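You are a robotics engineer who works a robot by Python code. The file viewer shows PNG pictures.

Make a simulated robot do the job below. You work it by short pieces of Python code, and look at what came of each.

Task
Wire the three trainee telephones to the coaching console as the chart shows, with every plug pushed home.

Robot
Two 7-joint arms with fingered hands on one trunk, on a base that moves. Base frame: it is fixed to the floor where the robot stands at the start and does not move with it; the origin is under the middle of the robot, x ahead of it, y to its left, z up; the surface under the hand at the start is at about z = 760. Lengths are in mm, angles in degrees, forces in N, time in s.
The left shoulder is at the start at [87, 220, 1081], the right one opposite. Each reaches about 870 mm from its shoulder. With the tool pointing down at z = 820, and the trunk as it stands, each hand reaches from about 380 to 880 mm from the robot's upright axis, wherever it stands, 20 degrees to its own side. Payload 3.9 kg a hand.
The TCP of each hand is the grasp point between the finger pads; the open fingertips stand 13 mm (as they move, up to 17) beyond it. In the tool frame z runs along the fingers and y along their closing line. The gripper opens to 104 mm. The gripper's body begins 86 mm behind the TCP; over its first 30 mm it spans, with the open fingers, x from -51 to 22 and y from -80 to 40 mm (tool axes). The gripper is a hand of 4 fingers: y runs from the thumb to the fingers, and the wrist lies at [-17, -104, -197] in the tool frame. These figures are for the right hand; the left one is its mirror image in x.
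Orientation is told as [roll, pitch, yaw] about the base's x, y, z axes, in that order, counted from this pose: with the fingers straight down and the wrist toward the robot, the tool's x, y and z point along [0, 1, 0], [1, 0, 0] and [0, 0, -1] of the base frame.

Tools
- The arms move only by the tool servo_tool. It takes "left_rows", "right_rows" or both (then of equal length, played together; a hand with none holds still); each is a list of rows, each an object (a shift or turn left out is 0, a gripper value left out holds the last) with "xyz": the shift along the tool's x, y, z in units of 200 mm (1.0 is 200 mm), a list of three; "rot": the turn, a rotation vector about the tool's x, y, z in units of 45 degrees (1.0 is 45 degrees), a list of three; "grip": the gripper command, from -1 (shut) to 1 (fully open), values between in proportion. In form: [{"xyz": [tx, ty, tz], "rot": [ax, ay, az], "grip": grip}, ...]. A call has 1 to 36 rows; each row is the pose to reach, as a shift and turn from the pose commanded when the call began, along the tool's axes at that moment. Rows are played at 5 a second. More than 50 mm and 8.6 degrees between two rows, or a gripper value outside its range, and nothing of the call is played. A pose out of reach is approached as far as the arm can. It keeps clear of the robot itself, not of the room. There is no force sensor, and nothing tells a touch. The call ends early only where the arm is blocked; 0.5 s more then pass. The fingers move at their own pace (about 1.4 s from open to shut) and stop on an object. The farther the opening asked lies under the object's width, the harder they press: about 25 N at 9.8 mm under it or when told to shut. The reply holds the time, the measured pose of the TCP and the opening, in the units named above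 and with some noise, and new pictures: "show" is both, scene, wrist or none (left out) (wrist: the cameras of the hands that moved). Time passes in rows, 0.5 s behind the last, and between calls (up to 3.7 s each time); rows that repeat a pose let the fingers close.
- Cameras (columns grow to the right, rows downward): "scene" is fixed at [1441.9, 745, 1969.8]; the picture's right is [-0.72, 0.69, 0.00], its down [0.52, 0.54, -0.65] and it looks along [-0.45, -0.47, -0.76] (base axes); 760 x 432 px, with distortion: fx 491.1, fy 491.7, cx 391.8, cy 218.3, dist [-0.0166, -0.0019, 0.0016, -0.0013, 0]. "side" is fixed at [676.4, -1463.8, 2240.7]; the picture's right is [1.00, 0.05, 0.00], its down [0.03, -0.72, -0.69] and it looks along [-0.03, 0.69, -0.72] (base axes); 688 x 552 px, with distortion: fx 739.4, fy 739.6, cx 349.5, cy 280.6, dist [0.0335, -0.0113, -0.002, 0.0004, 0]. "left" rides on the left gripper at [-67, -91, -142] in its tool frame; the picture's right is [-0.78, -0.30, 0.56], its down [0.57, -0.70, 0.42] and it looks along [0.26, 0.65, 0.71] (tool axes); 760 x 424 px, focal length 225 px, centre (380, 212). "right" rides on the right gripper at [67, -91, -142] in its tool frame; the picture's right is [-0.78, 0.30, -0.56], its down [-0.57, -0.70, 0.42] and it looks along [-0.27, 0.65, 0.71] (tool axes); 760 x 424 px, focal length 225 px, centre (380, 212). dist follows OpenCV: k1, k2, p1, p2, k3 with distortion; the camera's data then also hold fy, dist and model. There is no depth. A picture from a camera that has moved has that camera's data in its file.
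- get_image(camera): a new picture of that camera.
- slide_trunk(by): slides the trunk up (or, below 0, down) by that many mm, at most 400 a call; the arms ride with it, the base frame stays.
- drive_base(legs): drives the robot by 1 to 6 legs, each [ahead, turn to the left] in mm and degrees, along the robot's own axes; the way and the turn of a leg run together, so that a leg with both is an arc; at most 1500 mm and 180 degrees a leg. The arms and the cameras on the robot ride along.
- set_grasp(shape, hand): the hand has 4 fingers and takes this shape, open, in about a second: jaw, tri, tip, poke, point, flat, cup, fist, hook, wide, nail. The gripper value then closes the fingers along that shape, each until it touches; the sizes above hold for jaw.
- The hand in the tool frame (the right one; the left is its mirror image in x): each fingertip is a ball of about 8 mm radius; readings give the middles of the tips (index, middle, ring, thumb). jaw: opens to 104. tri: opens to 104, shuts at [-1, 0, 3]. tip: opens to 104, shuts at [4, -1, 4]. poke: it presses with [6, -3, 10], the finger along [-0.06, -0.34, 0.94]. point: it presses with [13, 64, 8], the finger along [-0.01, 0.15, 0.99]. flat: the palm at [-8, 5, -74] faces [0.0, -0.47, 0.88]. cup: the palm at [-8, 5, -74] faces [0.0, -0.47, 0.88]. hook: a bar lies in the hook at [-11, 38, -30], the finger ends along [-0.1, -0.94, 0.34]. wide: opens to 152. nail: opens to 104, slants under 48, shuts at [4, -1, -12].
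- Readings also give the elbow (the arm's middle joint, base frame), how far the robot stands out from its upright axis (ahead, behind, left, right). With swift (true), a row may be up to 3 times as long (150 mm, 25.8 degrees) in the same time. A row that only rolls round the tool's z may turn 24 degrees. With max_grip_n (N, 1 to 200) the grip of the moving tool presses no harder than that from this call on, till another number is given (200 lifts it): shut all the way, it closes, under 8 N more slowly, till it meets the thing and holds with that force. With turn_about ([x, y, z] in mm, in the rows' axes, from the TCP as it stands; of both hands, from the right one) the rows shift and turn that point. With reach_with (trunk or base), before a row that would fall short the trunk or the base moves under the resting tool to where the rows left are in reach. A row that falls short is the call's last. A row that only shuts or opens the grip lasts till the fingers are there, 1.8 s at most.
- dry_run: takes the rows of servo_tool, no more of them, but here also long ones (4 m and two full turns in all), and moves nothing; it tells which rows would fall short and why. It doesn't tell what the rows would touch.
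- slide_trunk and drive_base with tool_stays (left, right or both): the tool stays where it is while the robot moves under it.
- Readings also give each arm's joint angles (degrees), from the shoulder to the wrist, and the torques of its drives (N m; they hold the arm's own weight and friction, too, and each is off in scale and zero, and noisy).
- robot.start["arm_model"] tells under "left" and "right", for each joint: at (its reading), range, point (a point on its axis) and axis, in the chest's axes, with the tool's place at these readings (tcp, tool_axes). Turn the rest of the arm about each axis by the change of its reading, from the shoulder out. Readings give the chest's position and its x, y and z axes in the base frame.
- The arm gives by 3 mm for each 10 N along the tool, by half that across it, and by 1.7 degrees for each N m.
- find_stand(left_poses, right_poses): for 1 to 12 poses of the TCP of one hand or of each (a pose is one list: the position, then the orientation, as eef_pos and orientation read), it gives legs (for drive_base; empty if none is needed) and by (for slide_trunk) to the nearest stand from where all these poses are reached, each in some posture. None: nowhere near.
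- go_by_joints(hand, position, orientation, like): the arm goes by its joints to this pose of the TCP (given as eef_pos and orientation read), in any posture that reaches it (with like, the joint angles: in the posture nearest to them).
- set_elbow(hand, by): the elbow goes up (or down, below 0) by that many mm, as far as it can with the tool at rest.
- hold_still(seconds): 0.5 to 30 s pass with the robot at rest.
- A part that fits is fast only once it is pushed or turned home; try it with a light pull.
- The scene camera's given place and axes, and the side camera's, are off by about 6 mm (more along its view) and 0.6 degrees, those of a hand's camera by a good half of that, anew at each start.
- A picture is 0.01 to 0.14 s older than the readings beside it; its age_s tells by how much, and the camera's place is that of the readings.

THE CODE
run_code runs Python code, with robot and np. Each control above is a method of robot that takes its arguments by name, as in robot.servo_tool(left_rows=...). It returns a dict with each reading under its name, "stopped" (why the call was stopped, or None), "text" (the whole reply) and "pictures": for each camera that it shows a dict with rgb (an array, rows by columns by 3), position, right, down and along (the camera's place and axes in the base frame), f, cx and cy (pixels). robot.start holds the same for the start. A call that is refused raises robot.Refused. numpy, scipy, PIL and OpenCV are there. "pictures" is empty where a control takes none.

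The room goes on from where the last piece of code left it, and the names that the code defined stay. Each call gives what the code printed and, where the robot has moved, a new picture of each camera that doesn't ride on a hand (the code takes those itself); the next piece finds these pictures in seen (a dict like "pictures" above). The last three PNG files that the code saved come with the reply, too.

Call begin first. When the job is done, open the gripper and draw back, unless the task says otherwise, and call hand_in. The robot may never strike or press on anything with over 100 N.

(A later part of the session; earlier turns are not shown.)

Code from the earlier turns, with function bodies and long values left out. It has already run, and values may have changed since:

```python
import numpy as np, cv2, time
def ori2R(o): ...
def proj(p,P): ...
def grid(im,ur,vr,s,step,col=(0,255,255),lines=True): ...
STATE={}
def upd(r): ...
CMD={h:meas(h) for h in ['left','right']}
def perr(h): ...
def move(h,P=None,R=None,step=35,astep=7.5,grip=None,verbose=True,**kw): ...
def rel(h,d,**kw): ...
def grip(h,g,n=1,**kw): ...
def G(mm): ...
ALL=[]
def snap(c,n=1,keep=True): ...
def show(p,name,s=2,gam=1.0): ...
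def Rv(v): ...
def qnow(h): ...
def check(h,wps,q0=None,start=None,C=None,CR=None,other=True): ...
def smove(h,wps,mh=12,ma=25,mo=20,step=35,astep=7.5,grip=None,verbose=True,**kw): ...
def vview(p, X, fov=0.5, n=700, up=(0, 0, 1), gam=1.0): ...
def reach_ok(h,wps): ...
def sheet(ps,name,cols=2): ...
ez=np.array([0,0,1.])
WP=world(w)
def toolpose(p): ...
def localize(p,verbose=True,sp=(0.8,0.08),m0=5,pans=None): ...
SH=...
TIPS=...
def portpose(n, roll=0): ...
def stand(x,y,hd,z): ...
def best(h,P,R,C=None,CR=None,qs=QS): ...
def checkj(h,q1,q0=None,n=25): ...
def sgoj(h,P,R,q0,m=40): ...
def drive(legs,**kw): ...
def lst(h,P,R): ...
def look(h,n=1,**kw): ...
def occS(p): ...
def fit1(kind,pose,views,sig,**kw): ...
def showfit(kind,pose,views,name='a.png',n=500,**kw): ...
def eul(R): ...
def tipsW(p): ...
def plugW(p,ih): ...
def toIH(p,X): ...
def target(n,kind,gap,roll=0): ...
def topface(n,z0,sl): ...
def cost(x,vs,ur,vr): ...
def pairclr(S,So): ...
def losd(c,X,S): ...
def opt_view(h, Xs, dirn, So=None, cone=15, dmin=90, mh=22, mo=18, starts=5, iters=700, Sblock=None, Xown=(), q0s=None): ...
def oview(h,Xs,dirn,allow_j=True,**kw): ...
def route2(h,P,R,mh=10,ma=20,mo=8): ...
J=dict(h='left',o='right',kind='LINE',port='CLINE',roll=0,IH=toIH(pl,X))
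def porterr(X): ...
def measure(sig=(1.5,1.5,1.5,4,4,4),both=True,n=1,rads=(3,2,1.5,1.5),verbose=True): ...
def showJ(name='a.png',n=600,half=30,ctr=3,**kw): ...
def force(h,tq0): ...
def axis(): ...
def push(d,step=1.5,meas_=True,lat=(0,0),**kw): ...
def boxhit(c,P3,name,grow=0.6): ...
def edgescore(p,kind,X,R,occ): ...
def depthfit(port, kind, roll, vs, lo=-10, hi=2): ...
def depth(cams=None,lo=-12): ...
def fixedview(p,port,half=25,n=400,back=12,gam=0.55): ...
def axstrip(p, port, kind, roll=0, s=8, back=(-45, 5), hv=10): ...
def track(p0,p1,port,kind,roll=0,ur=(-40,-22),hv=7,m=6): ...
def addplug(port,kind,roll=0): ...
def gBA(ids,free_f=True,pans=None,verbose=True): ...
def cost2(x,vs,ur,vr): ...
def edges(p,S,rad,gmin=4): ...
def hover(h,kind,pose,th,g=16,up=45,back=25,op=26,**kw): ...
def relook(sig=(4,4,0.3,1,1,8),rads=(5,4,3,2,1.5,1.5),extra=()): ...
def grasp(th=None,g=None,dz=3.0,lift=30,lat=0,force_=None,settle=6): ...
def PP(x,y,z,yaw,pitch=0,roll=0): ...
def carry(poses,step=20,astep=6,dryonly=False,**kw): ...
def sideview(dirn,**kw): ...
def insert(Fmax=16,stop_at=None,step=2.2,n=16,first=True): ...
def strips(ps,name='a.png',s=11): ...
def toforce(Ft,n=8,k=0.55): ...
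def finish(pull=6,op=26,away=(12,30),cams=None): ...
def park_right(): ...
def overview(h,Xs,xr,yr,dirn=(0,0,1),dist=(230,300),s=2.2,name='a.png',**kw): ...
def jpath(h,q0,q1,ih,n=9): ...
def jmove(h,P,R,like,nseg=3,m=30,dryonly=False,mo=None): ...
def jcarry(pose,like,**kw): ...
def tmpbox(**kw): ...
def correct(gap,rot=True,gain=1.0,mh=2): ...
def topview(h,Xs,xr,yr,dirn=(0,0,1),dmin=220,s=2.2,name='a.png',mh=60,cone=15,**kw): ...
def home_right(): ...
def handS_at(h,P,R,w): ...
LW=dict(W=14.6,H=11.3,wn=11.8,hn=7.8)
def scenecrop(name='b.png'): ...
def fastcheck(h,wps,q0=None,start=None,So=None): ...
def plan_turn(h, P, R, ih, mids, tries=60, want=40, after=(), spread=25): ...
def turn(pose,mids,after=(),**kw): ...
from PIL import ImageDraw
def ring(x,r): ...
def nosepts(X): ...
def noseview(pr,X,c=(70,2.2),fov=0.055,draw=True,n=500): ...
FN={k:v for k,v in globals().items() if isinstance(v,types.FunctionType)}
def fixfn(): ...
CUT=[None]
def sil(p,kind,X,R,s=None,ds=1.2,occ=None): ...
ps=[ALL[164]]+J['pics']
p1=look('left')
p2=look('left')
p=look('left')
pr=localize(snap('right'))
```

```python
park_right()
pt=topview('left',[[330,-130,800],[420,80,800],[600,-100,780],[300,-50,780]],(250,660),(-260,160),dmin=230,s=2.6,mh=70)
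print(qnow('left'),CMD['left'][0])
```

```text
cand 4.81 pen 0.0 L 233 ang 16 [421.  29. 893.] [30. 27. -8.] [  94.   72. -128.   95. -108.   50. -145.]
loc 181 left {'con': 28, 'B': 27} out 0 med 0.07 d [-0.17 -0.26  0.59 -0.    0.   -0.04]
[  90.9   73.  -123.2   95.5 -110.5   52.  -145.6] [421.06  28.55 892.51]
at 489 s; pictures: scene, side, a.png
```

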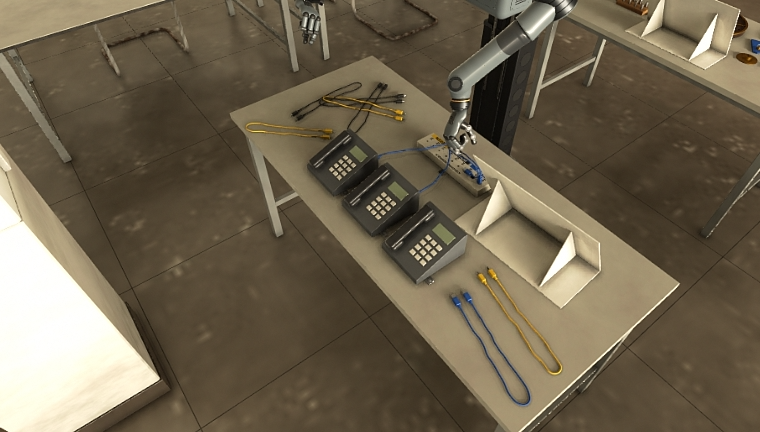

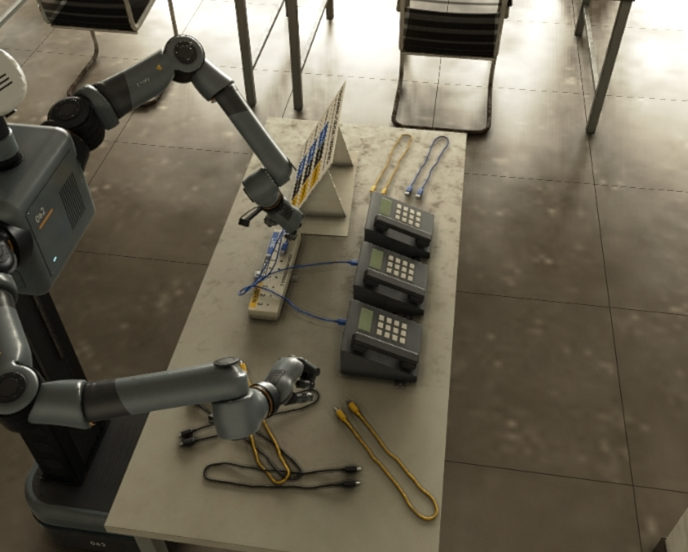

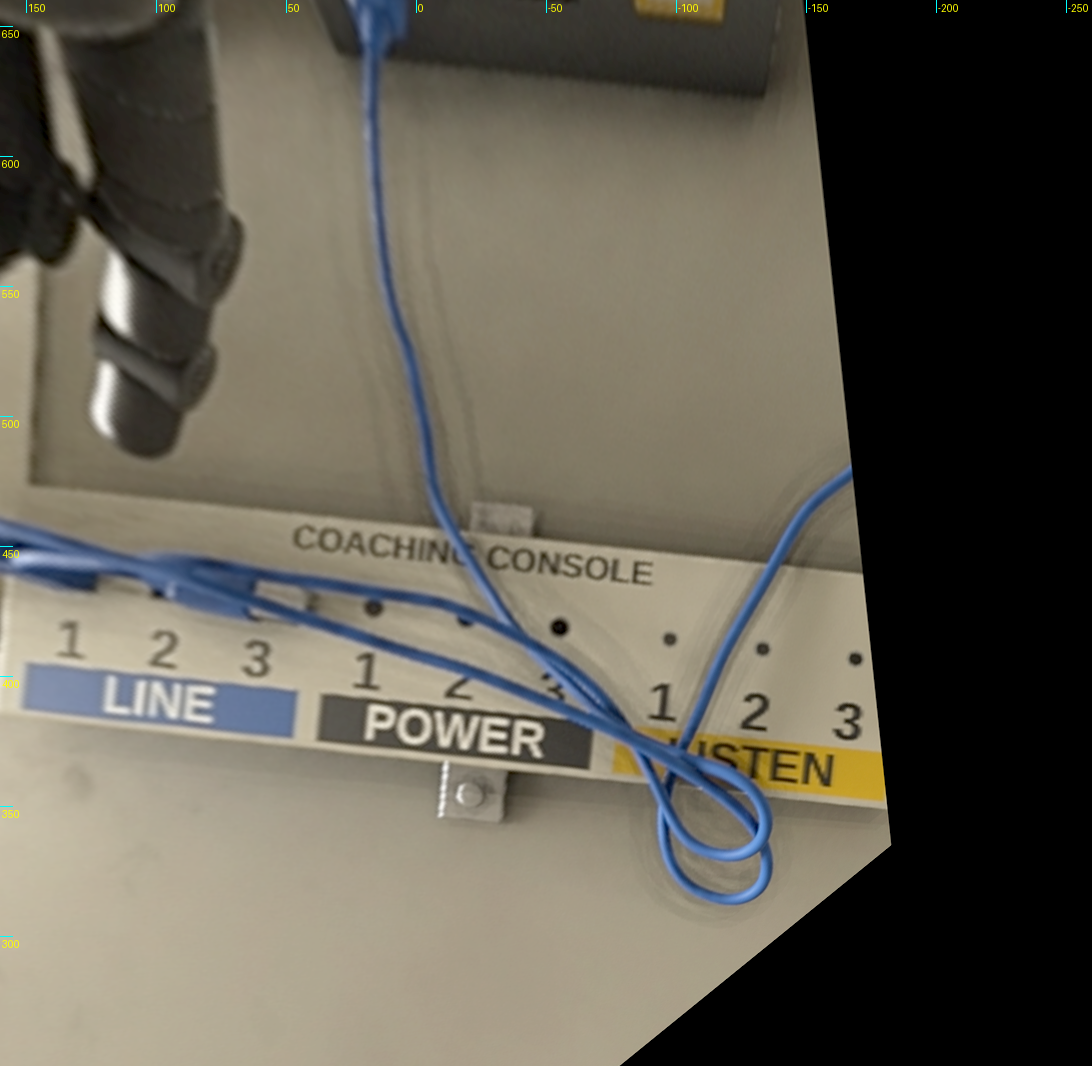

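```python
pt4=localize(snap('left',5))
sheet([vview(pt4,[365,-85,795],0.3,900,up=(1,0,0),gam=0.7),vview(ALL[179],[365,-70,795],0.6,900,up=(1,0,0),gam=0.7)],'a.png',2)
show(pt4,'b.png',1.8,gam=0.7)
```

```text
loc 182 left {'con': 28, 'B': 27} out 0 med 0.07 d [-0.17 -0.26  0.59 -0.    0.01 -0.04]
at 489 s; pictures: a.png, b.png
```

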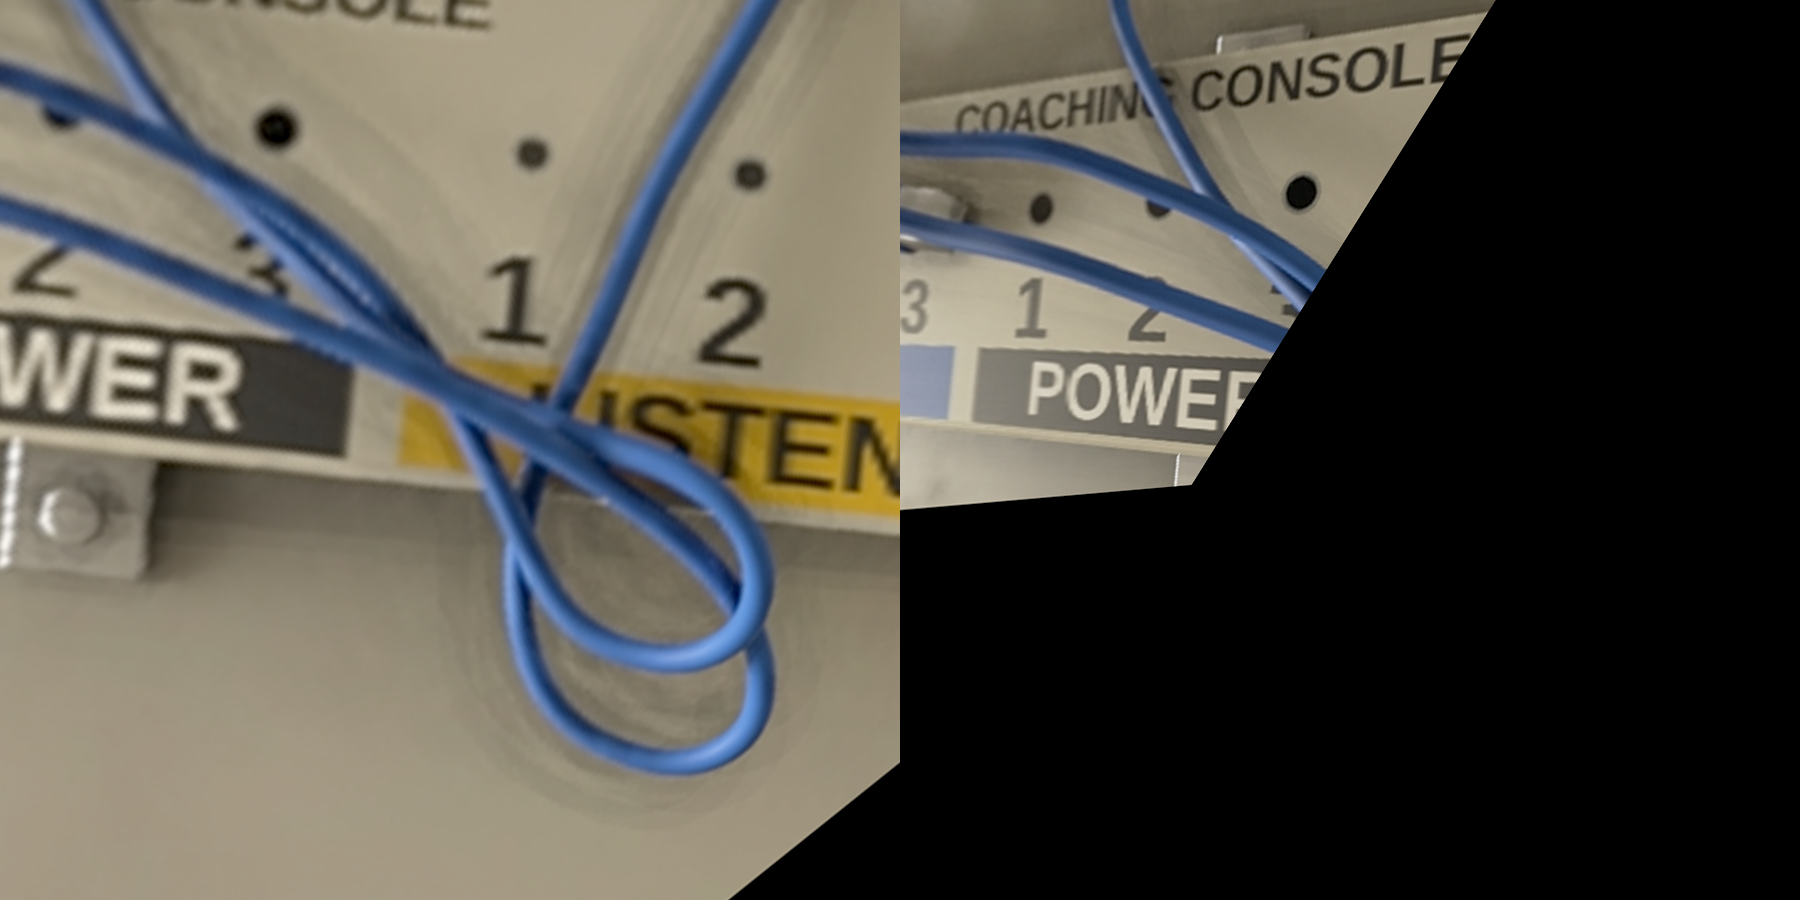

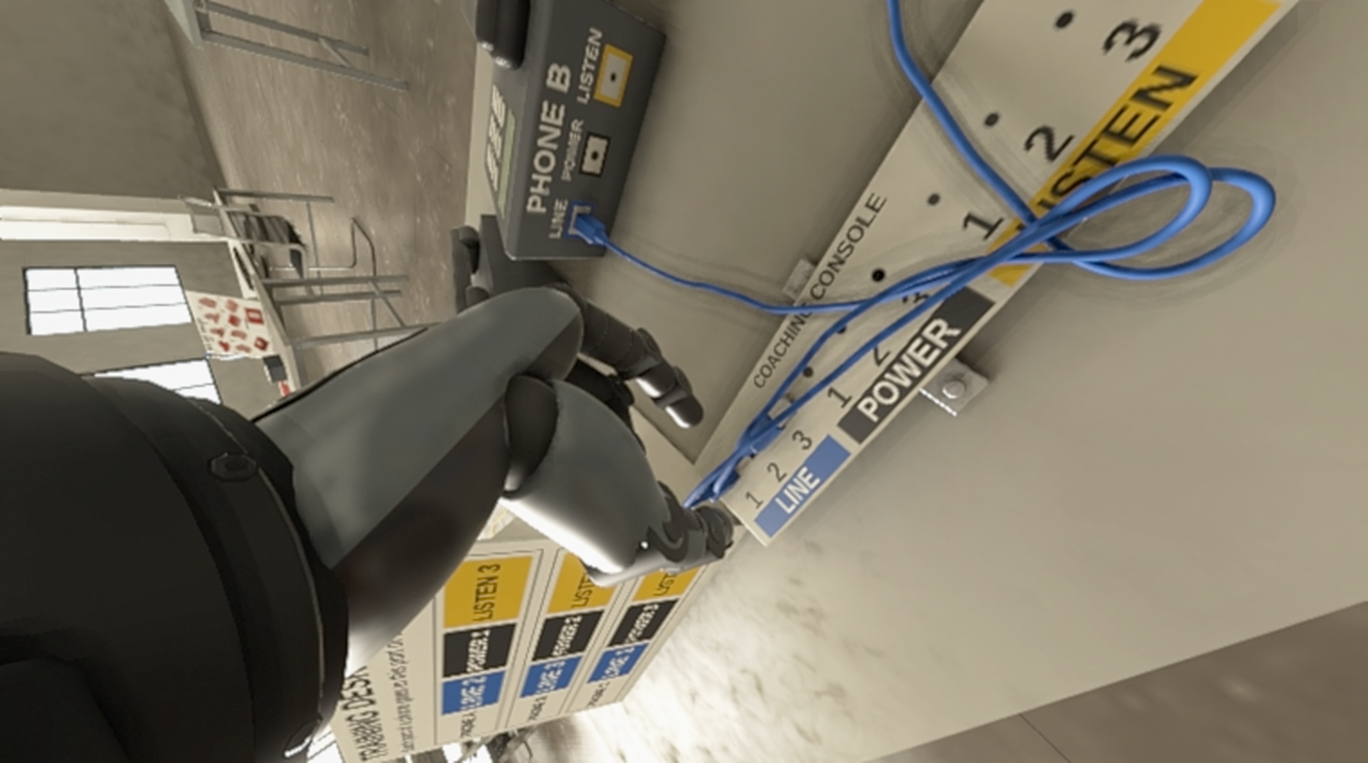

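```python
print(TIPS)
def _hist():
    last=None
    for p in ALL[28:176]:
        s=p.get('state')
        if not s or 'left_fingertips' not in s: continue
        t=np.array(s['left_fingertips'])[[0,3]].ravel()
        if s['left_finger_gap']<14 and (last is None or np.abs(t-last).max()>0.15):
            d=t[:3]-t[3:]; print(p['id'],s['t'],t,s['left_finger_gap'],'dist %.1f ang %.0f'%(np.linalg.norm(d),np.degrees(np.arctan2(-d[0],d[1]))),s['left_eef_pos']); last=t
_hist()
```

```text
{'right': (array([ 8. , 13. ,  3.8]), array([  0.1, -14.5,   2.9])), 'left': (array([-8.2, 13. ,  3.6]), array([ -0.1, -14.5,   2.8]))}
32 170.7 [ -8.1   9.9   4.3   3.1 -11.9   2.2] 8.0 dist 24.6 ang 27 [523.0, -215.2, 772.9]
34 174.9 [ -8.1   9.9   4.3  -3.3 -15.    2.8] 9.5 dist 25.4 ang 11 [522.6, -215.4, 803.6]
35 175.4 [ -8.1   9.9   4.3  -1.6 -15.1   2.5] 10.0 dist 25.9 ang 15 [522.6, -215.4, 803.4]
36 181.8 [ -8.1   9.9   4.3   0.1 -13.6   2.1] 10.0 dist 25.0 ang 19 [522.6, -215.4, 803.4]
53 199.5 [ -8.1   9.9   4.3   0.5 -13.1   1.6] 9.0 dist 24.7 ang 21 [584.5, -216.1, 803.7]
57 201.7 [ -8.1   9.9   4.3  -0.5 -13.1   1.8] 8.4 dist 24.4 ang 18 [588.3, -216.2, 803.9]
59 202.9 [ -8.1   9.9   4.3   1.  -13.3   2.1] 8.4 dist 25.0 ang 21 [590.3, -216.3, 802.8]
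67 207.5 [ -8.1   9.9   4.3   0.  -12.9   2.8] 8.5 dist 24.2 ang 20 [595.8, -216.7, 805.1]
75 211.6 [ -8.1   9.9   4.3   5.9 -10.9   0.7] 8.0 dist 25.3 ang 34 [600.5, -218.1, 805.3]
77 213.0 [ -8.1   9.9   4.3   2.8 -11.9   2.3] 7.7 dist 24.5 ang 27 [600.5, -218.5, 804.7]
78 214.2 [ -8.1   9.9   4.3   1.4 -12.    2.3] 7.7 dist 24.0 ang 23 [598.9, -217.6, 804.4]
79 215.5 [ -7.9   8.5   4.2   1.2 -14.2   2.3] 8.4 dist 24.5 ang 22 [599.0, -217.1, 804.3]
80 216.9 [ -8.3   9.    4.2   0.7 -13.6   3.1] 8.6 dist 24.4 ang 22 [597.9, -216.7, 803.4]
81 218.0 [ -8.3   9.    4.2   0.  -13.6   3.1] 7.6 dist 24.1 ang 20 [597.5, -216.7, 803.6]
93 257.6 [ -8.2  10.9   3.9   0.  -12.7   2.8] 10.2 dist 25.0 ang 19 [447.9, -386.0, 799.4]
99 277.3 [ -8.2  10.9   3.9   0.9 -13.2   2.2] 10.2 dist 25.8 ang 21 [605.0, 1.4, 802.9]
100 279.2 [ -8.2  10.9   3.9   0.2 -12.6   1.5] 10.7 dist 25.1 ang 20 [607.5, 1.1, 802.3]
101 280.5 [ -8.2  10.9   3.9   1.4 -11.8   1.7] 9.7 dist 24.7 ang 23 [609.6, 2.6, 802.5]
102 281.5 [ -8.2  10.9   3.9   1.4 -10.7   1.8] 9.6 dist 23.7 ang 24 [609.5, 2.4, 803.4]
104 283.7 [ -8.2  10.9   3.9  -0.4 -11.7   1.9] 9.2 dist 24.0 ang 19 [613.9, 2.5, 803.8]
105 284.8 [ -8.2  10.9   3.9   1.  -11.1   1.8] 9.2 dist 23.9 ang 23 [614.0, 1.8, 804.2]
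106 286.2 [ -8.2  10.9   3.9   0.  -12.2   2. ] 9.3 dist 24.6 ang 20 [614.8, 2.9, 802.5]
109 289.7 [ -8.2  10.9   3.9  -1.7 -11.9   2.2] 9.5 dist 23.8 ang 16 [618.0, 2.0, 802.7]
110 291.0 [ -8.2  10.9   3.9   3.9 -10.9   1. ] 9.4 dist 25.1 ang 29 [622.2, -0.4, 803.0]
111 291.5 [ -8.2  10.9   3.9   3.8 -10.6   1.1] 9.4 dist 24.8 ang 29 [622.1, -0.5, 803.0]
112 294.7 [ -8.2  10.9   3.9  -0.7 -13.7   1.7] 10.3 dist 25.8 ang 17 [618.1, 0.5, 803.8]
114 296.8 [ -7.6   9.7   3.8  -0.9 -12.7   3. ] 8.6 dist 23.4 ang 17 [617.3, 1.1, 802.7]
121 324.8 [ -8.4  10.6   3.6  -0.5 -13.3   3.5] 9.5 dist 25.2 ang 18 [556.4, -250.6, 783.7]
122 338.4 [ -7.6  11.    4.2   1.7 -12.6   1.9] 10.4 dist 25.5 ang 22 [426.3, 106.8, 846.5]
123 348.6 [ -7.6  11.    4.2   3.  -11.4   2.6] 9.7 dist 24.8 ang 25 [426.3, 106.5, 847.4]
131 356.8 [ -7.6  11.    4.2   4.1 -10.4   2. ] 8.0 dist 24.5 ang 29 [424.9, 105.7, 820.5]
133 359.2 [-7.6 11.   4.2  3.4 -9.5  1.5] 8.3 dist 23.4 ang 28 [423.7, 105.3, 817.4]
137 363.8 [ -7.6  11.    4.2   1.7 -10.5   2.5] 8.3 dist 23.5 ang 23 [423.9, 106.7, 815.5]
139 366.3 [ -7.6  11.    4.2   0.8 -10.9   2.3] 8.3 dist 23.5 ang 21 [424.5, 108.4, 811.2]
143 372.0 [ -7.1  10.7   3.    0.6 -12.2   2.5] 8.2 dist 24.2 ang 19 [423.9, 108.6, 812.3]
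145 373.0 [ -7.6  10.3   3.1   0.6 -12.2   2.5] 8.1 dist 24.0 ang 20 [424.9, 107.8, 812.1]
153 415.4 [ -7.7   8.2   4.4  -1.  -11.9   3.7] 5.8 dist 21.2 ang 18 [488.1, -354.9, 799.5]
154 441.4 [ -8.2   9.8   5.6  -1.4 -11.7   3.6] 4.5 dist 22.6 ang 18 [383.2, 31.3, 921.6]
155 450.4 [ -7.4   9.    3.7   1.8 -11.5   1.7] 5.0 dist 22.6 ang 24 [421.7, 40.6, 841.4]
165 459.5 [ -6.1   8.2   4.2   5.3 -11.4   2.1] 2.9 dist 22.8 ang 30 [425.7, 40.5, 823.0]
166 460.9 [-6.1  8.2  4.2  5.6 -8.2  1.3] 2.7 dist 20.4 ang 36 [427.3, 40.0, 820.7]
167 462.2 [-6.1  8.2  4.2  7.1 -7.   0.3] 2.7 dist 20.5 ang 41 [429.0, 39.6, 819.9]
168 463.2 [-6.1  8.2  4.2  8.6 -7.2  0.4] 2.4 dist 21.6 ang 44 [430.0, 40.1, 819.1]
169 464.3 [-6.1  8.2  4.2  8.  -5.9 -0.4] 2.4 dist 20.5 ang 45 [430.1, 39.1, 817.4]
170 465.4 [-6.1  8.2  4.2  8.5 -4.7  0. ] 2.4 dist 19.9 ang 49 [432.9, 38.9, 814.7]
171 466.5 [-6.1  8.2  4.2  9.5 -3.7 -0.7] 2.4 dist 20.2 ang 53 [433.0, 38.0, 814.3]
172 467.9 [-7.5  6.3  3.9 11.5 -2.2 -1.9] 1.3 dist 21.6 ang 66 [433.4, 38.3, 811.9]
173 469.1 [-7.6  4.   2.5 11.7  0.  -1.4] 0.5 dist 20.1 ang 78 [433.3, 37.6, 809.4]
174 470.2 [-7.6  4.   2.5 13.3 -0.1 -3.5] 0.3 dist 22.1 ang 79 [435.3, 37.1, 807.7]
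175 471.5 [-6.8  2.3  3.7 12.9  0.9 -3.7] 0.3 dist 21.1 ang 86 [436.1, 36.5, 805.8]
at 489 s; pictures: none, as the robot has not moved
```

```python
def bluemask(p):
    im=p['rgb'].astype(np.float32); return np.clip((im[...,2]-im[...,0])/(im.mean(2)+20)*2.0,0,1)
def colmask(p,kind):
    im=p['rgb'].astype(np.float32); Y=im.mean(2)
    if kind=='LINE': return bluemask(p)
    if kind=='LISTEN': return np.clip(((im[...,0]-im[...,2])/(Y+20)-0.45)*2.5,0,1)
    return np.clip((70-Y)/35,0,1)
def slices(views,kind,ys,xr,zr,s=4,name='a.png',cols=4):
    ims=[]; ms=[colmask(p,kind) for p in views]
    for y in ys:
        xs=np.arange(xr[0],xr[1],1/s); zs=np.arange(zr[1],zr[0],-1/s); Pw=np.stack(np.broadcast_arrays(xs[None,:],y,zs[:,None]),-1).astype(float)
        ch=[]
        for p,m in zip(views,ms):
            uv=proj(p,Pw).astype(np.float32); ch.append(cv2.remap(m,uv[...,0],uv[...,1],cv2.INTER_LINEAR))
        while len(ch)<3: ch.append(ch[-1]*0)
        im=grid((np.dstack(ch)*255).astype(np.uint8),xr,(zr[1],zr[0]),s,20,lines=False); ImageDraw.Draw(im).text((60,30),'y=%d'%y,fill=(255,255,255)); ims.append(im)
    sheet(ims,name,cols)
FN.update(slices=slices,colmask=colmask,bluemask=bluemask)
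slices([ALL[179],ALL[180],ALL[182]],'LINE',[100,80,60,40,20,0,-20,-40],(370,460),(785,875))
Xc=fit1('LINE',(np.array([423,45,792.7+5.65]),Rv([0,0,-96])),[ALL[180],ALL[179]],(4,4,1,4,3,8),rads=(5,4,3,2,1.5)); print(Xc[0],eul(Xc[1])); showfit('LINE',Xc,[ALL[180],ALL[179],ALL[182]],'b.png',n=500,half=40)
```

```text
fit LINE [(180, 78, 109), (179, 36, 87)] dx [ 4.07 -0.66  1.12 -8.09  0.66 -2.58] sd [0.23 0.05 0.16 1.09 0.43 0.25] {}
[421.38  41.09 799.37] [ -8.11   0.48 -98.62]
at 489 s; pictures: a.png, b.png
```

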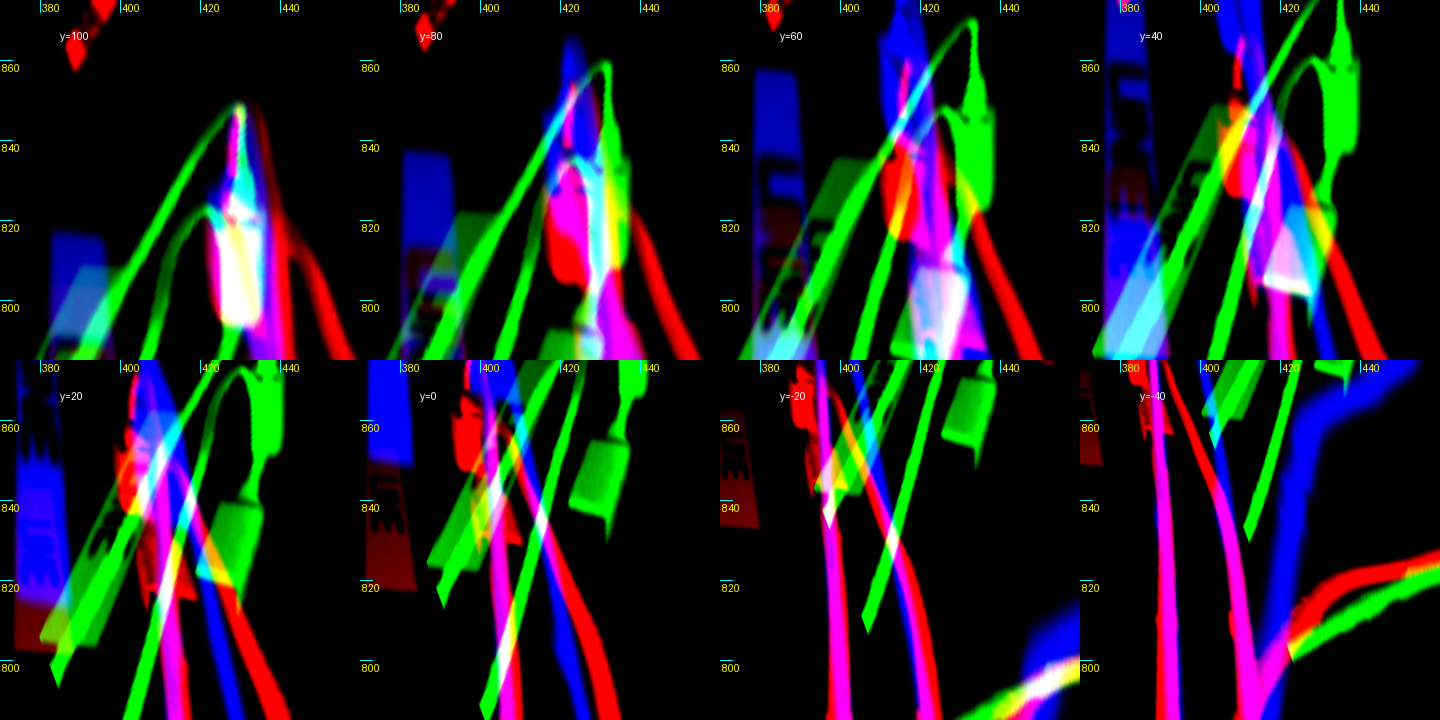

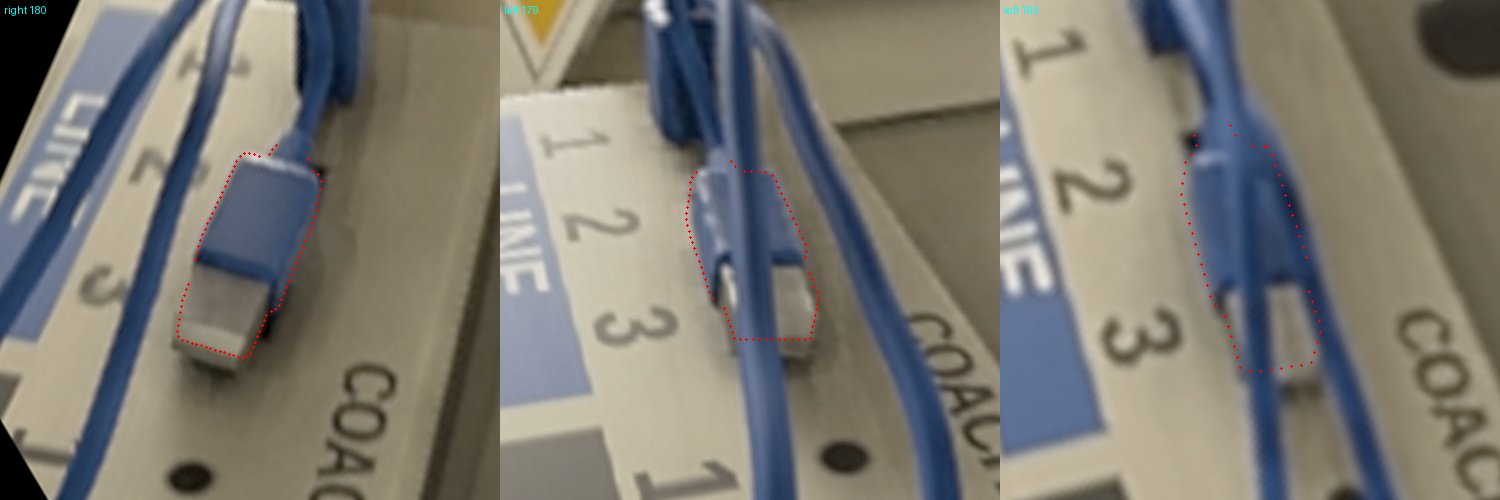

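```python
grip('left',G(24),2); upd(robot.hold_still(seconds=0.5)); It=np.array(STATE['left_fingertips'][0]); print(STATE['left_fingertips'],STATE['left_finger_gap'])
for ori in ([0,0,-10],[15,0,-10],[0,15,-10],[0,0,-40],[15,15,-10]):
    R=ori2R(ori); P=np.array([402.5,-30,812])-R@It; w=[(P+ez*60,R),(P,R),(P+[-100,50,-35],R)]
    print(ori,check('left',w),reach_ok('left',w))
```

```text
[[-7.7, 18.3, 3.8], [11.2, -3.3, -46.7], [30.2, -7.2, -53.5], [0.6, -19.7, 3.2]] 24.2
[0, 0, -10] {'hand': (-0.3, 0, 'console'), 'arm': (193.2, 9, 'table'), 'marg': 2, 'ikerr': np.float64(0.3), 'other': 497, 'self': 180, 'q': array([ -13.,   88.,  -35.,  113., -162.,   20., -114.])} True
[15, 0, -10] {'hand': (-0.4, 0, 'console'), 'arm': (182.7, 9, 'table'), 'marg': 2, 'ikerr': np.float64(0.3), 'other': 495, 'self': 149, 'q': array([ -35.,   51.,   -1.,  116., -162.,   40., -162.])} True
[0, 15, -10] {'hand': (1.0, 0, 'console'), 'arm': (199.8, 9, 'chart'), 'marg': 24, 'ikerr': np.float64(0.0), 'other': 494, 'self': 208, 'q': array([  65.,   90., -117.,  107., -136.,   18., -117.])} True
[0, 0, -40] {'hand': (-0.4, 0, 'console'), 'arm': (177.0, 9, 'bLINE1'), 'marg': 2, 'ikerr': np.float64(15.6), 'other': 502, 'self': 233, 'q': array([  47.,   93., -102.,  103., -160.,   -7., -126.])} False
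[15, 15, -10] {'hand': (1.0, 0, 'console'), 'arm': (219.3, 9, 'table'), 'marg': 11, 'ikerr': np.float64(0.0), 'other': 492, 'self': 177, 'q': array([  71.,   83., -122.,  115., -153.,   39., -103.])} True
at 491 s; pictures: scene, side
```

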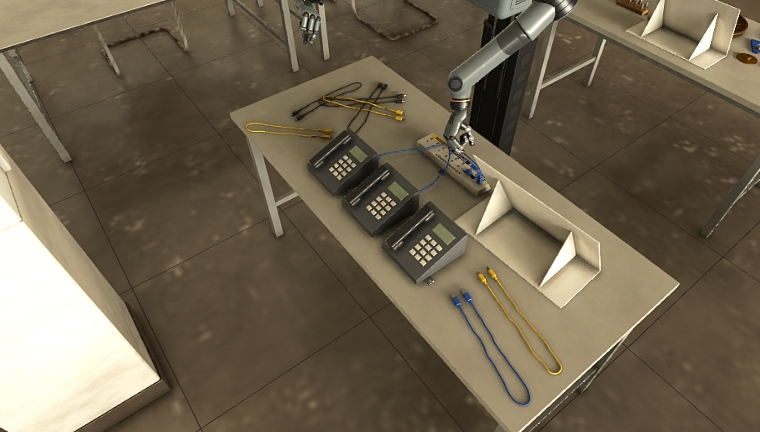

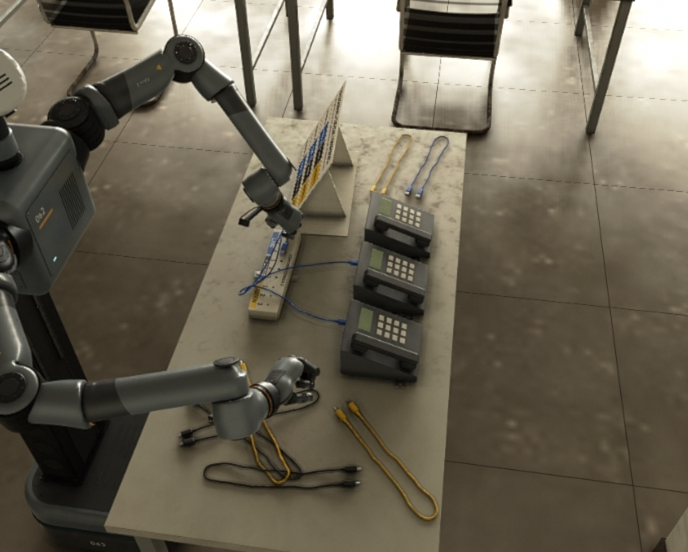

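```python
R=ori2R([0,15,-10]); P=np.array([403,-30,812])-R@It
smove('left',[(P+ez*65,R)],mh=10,verbose=False); p1=look('left')
smove('left',[(P+ez*22,R)],mh=10,step=10,verbose=False); p2=look('left')
smove('left',[(P,R)],mh=5,step=6,verbose=False); p3=look('left')
sheet([vview(p,[400,-30,825],0.4,600,gam=0.65) for p in (p1,p2,p3)],'a.png',3)
```

```text
loc 183 left {'con': 20, 'B': 26, 'C': 9} out 1 med 0.10 d [-0.14  0.49  0.2  -0.    0.    0.02]
loc 184 left {'con': 18, 'B': 27, 'C': 1} out 0 med 0.09 d [-0.25  0.71 -0.05  0.05 -0.   -0.  ]
loc 185 left {'con': 15, 'B': 27} out 0 med 0.07 d [-0.03  0.11  0.12  0.01  0.02 -0.03]
at 496 s; pictures: scene, side, a.png
```

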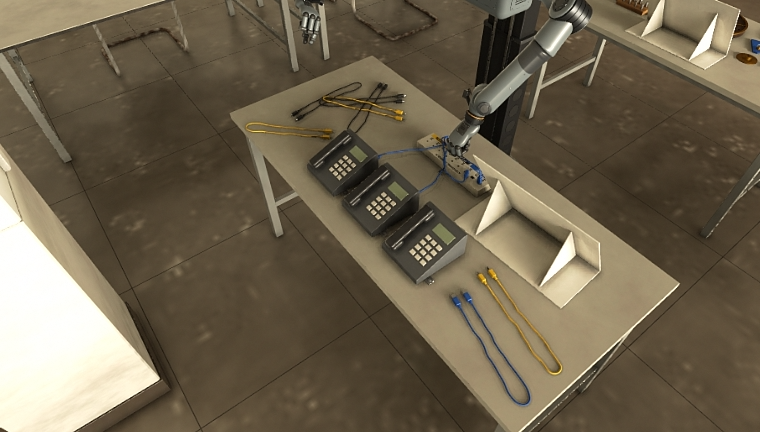

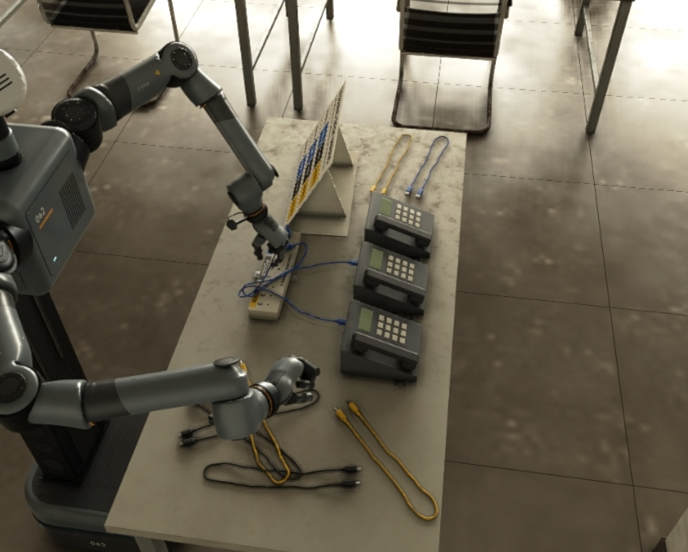

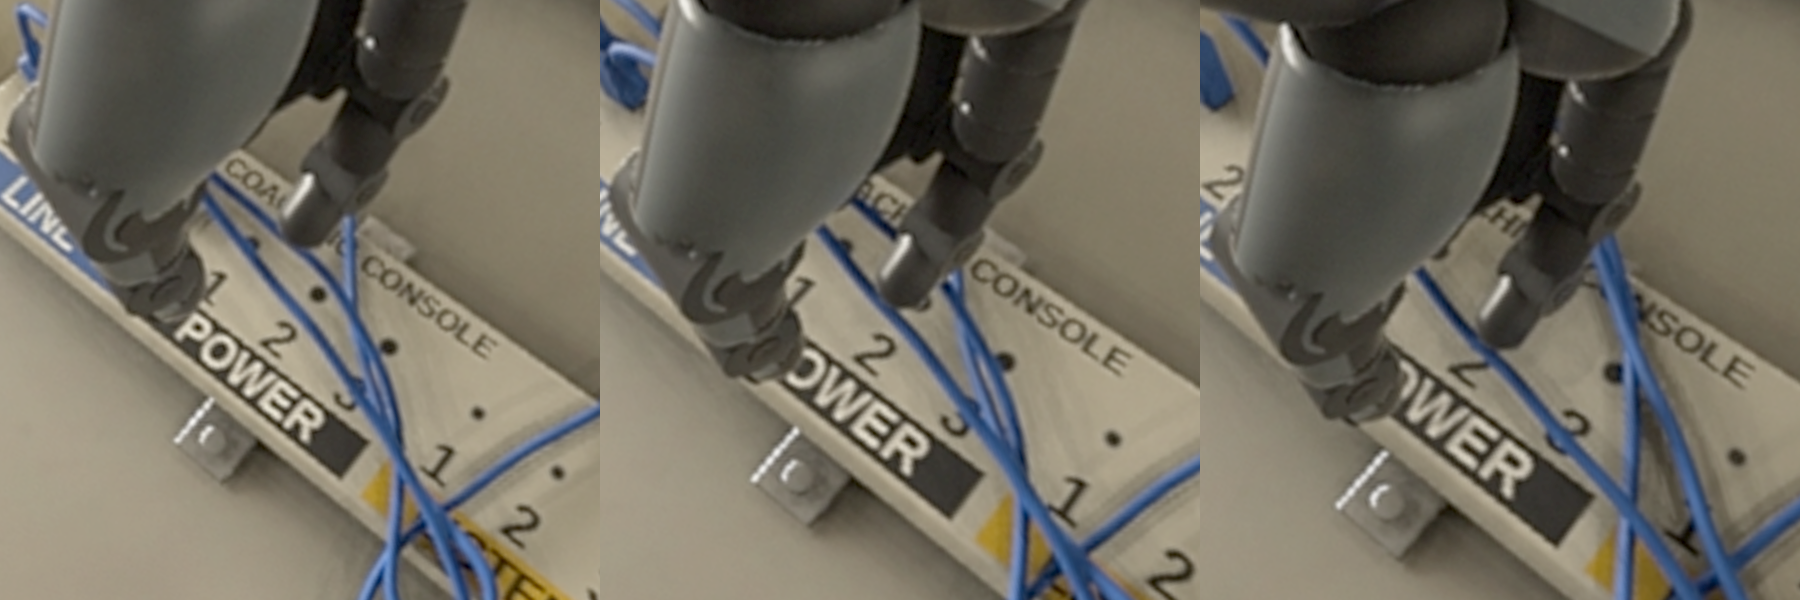

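```python
move('left',P+[0,0,-8.5],R,step=4,verbose=False); p1=look('left',verbose=False)
move('left',P+[-8,2,-8.5],R,step=4,verbose=False,grip=G(12)); grip('left',G(2),3); p2=look('left',verbose=False); print(STATE['left_fingertips'],STATE['left_finger_gap'])
rel('left',[-25,10,25],step=8,verbose=False); p3=look('left',verbose=False)
sheet([vview(p,toolpose(p)[0],0.4,600,gam=0.65) for p in (p1,p2,p3)],'a.png',3); scenecrop()
```

```text
[[-5.4, -8.6, -0.9], [11.0, 0.0, -51.2], [29.3, -7.3, -61.9], [4.5, 5.0, -0.1]] 0.0
at 504 s; pictures: scene, side, a.png, b.png
```

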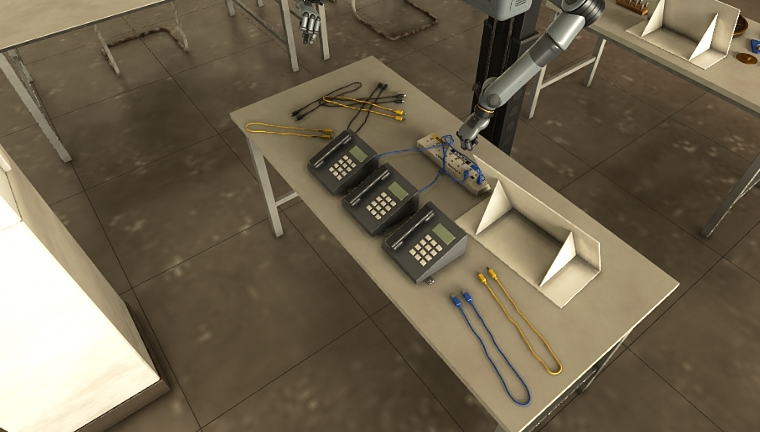

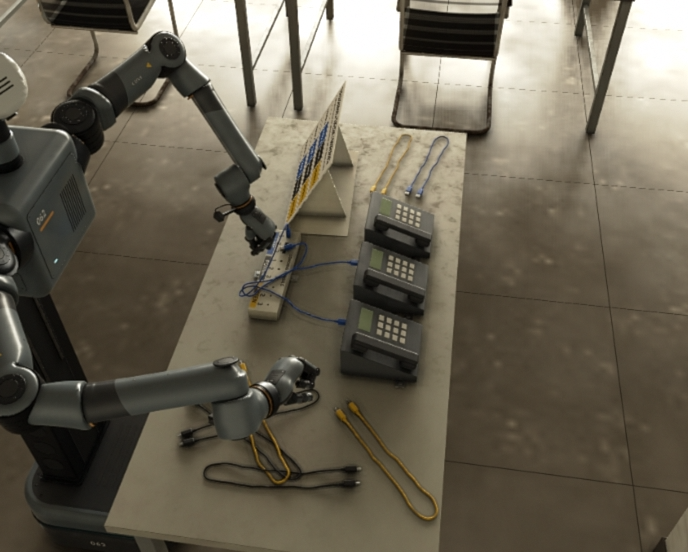

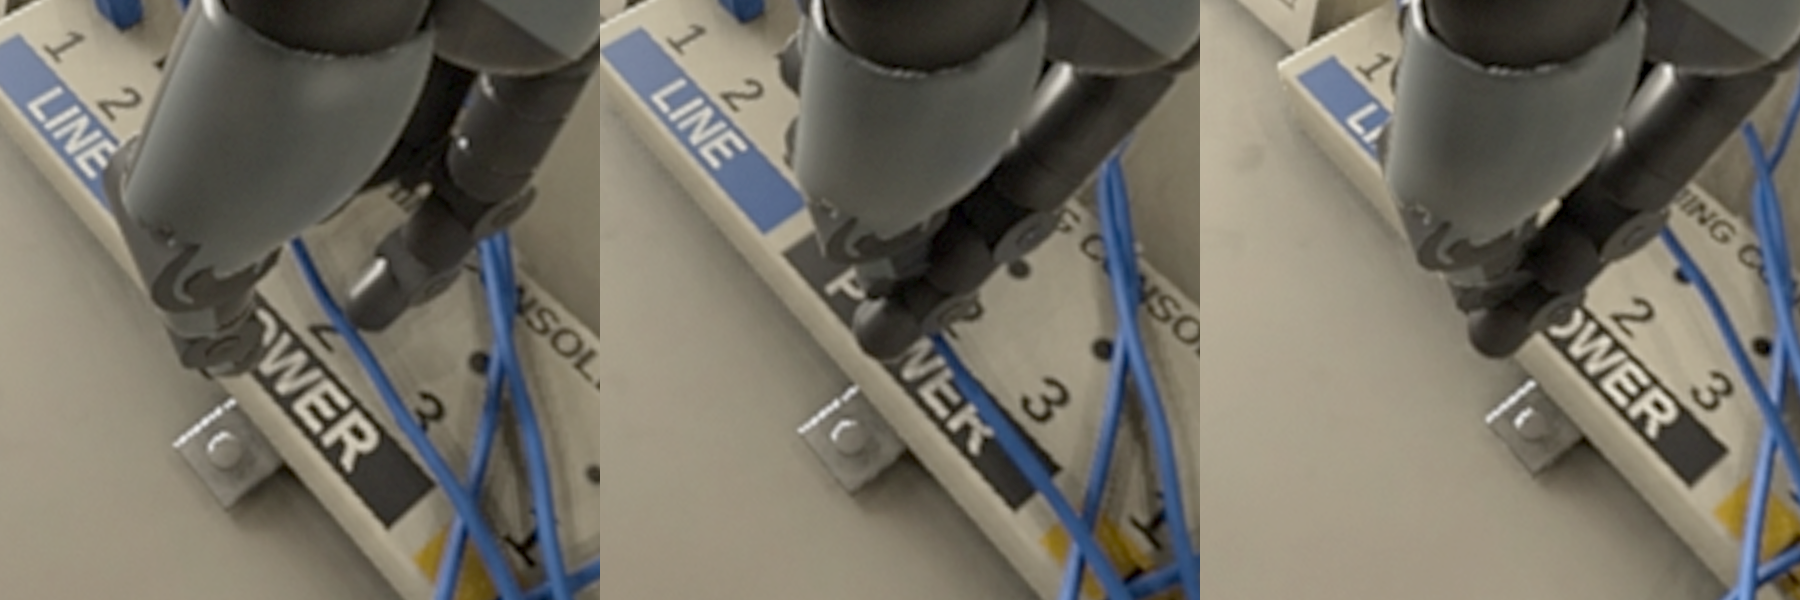

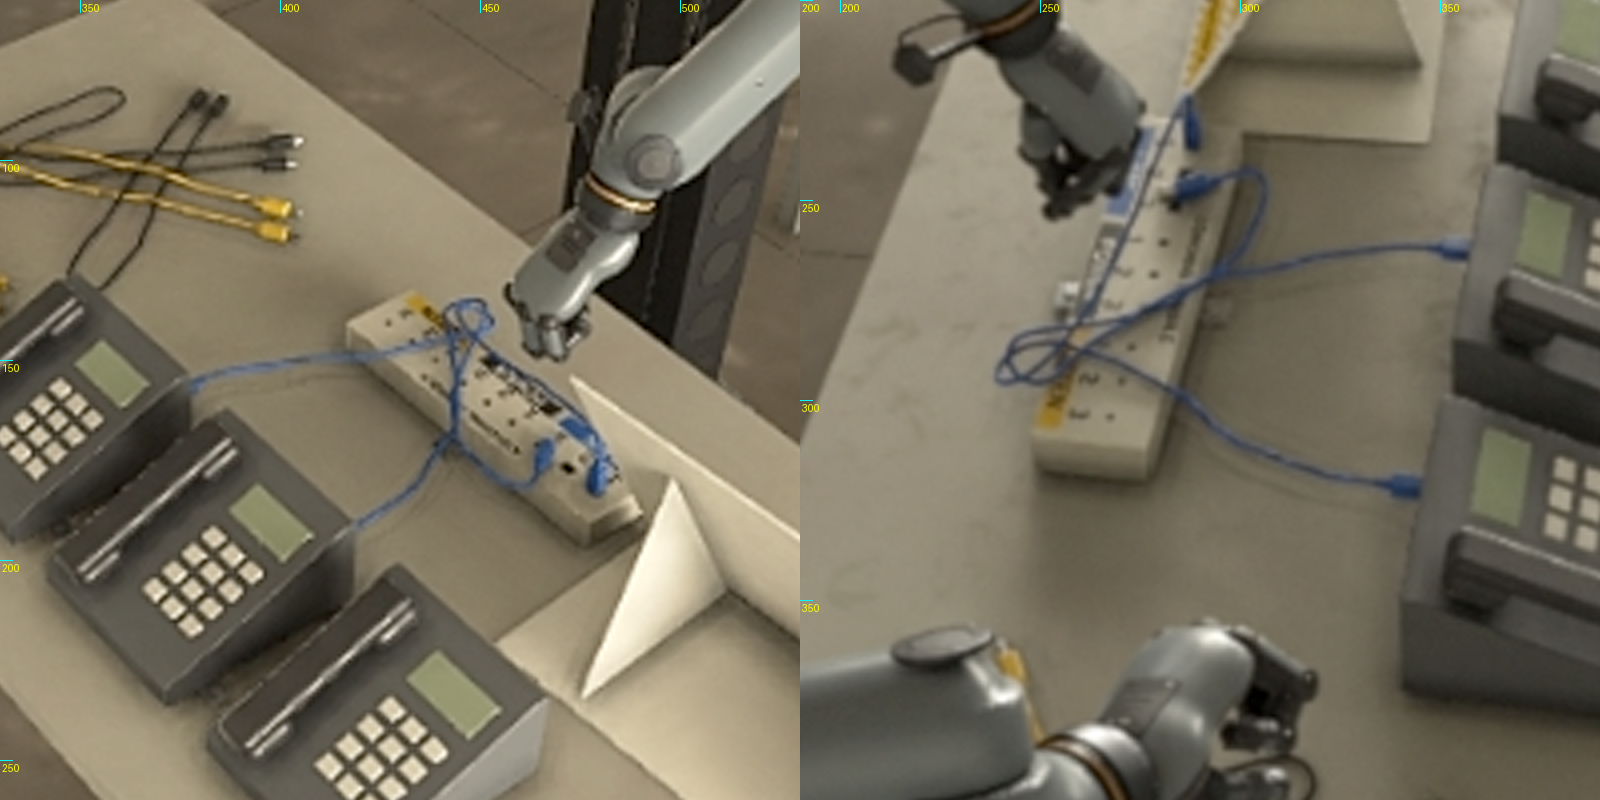

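```python
grip('left',G(30),3)
smove('left',[(CMD['left'][0]+[10,-20,70],CMD['left'][1])],mh=5,verbose=False); p1=look('left')
pt=topview('left',[[430,45,800],[480,60,800],[400,0,800]],(340,540),(-60,140),dmin=170,s=4,mh=45,dirn=(0.1,-0.3,1))
sheet([vview(p,[432,45,798],0.22,700,gam=0.65) for p in (p1,pt)],'b.png',2)
```

```text
loc 189 left {'con': 15, 'B': 24, 'C': 15} out 0 med 0.08 d [-0.48 -0.19 -0.08  0.06  0.05 -0.08]
  cand 4.73 pen 0.0 L 172 ang 13 [541.  42. 848.] [ 21.   3. -27.] [  84.   67. -128.   75. -116.    9. -147.]
loc 190 left {'con': 8, 'A': 7, 'B': 25} out 0 med 0.06 d [ 0.44  0.2  -0.24  0.04 -0.   -0.  ]
at 509 s; pictures: scene, side, a.png, b.png
```

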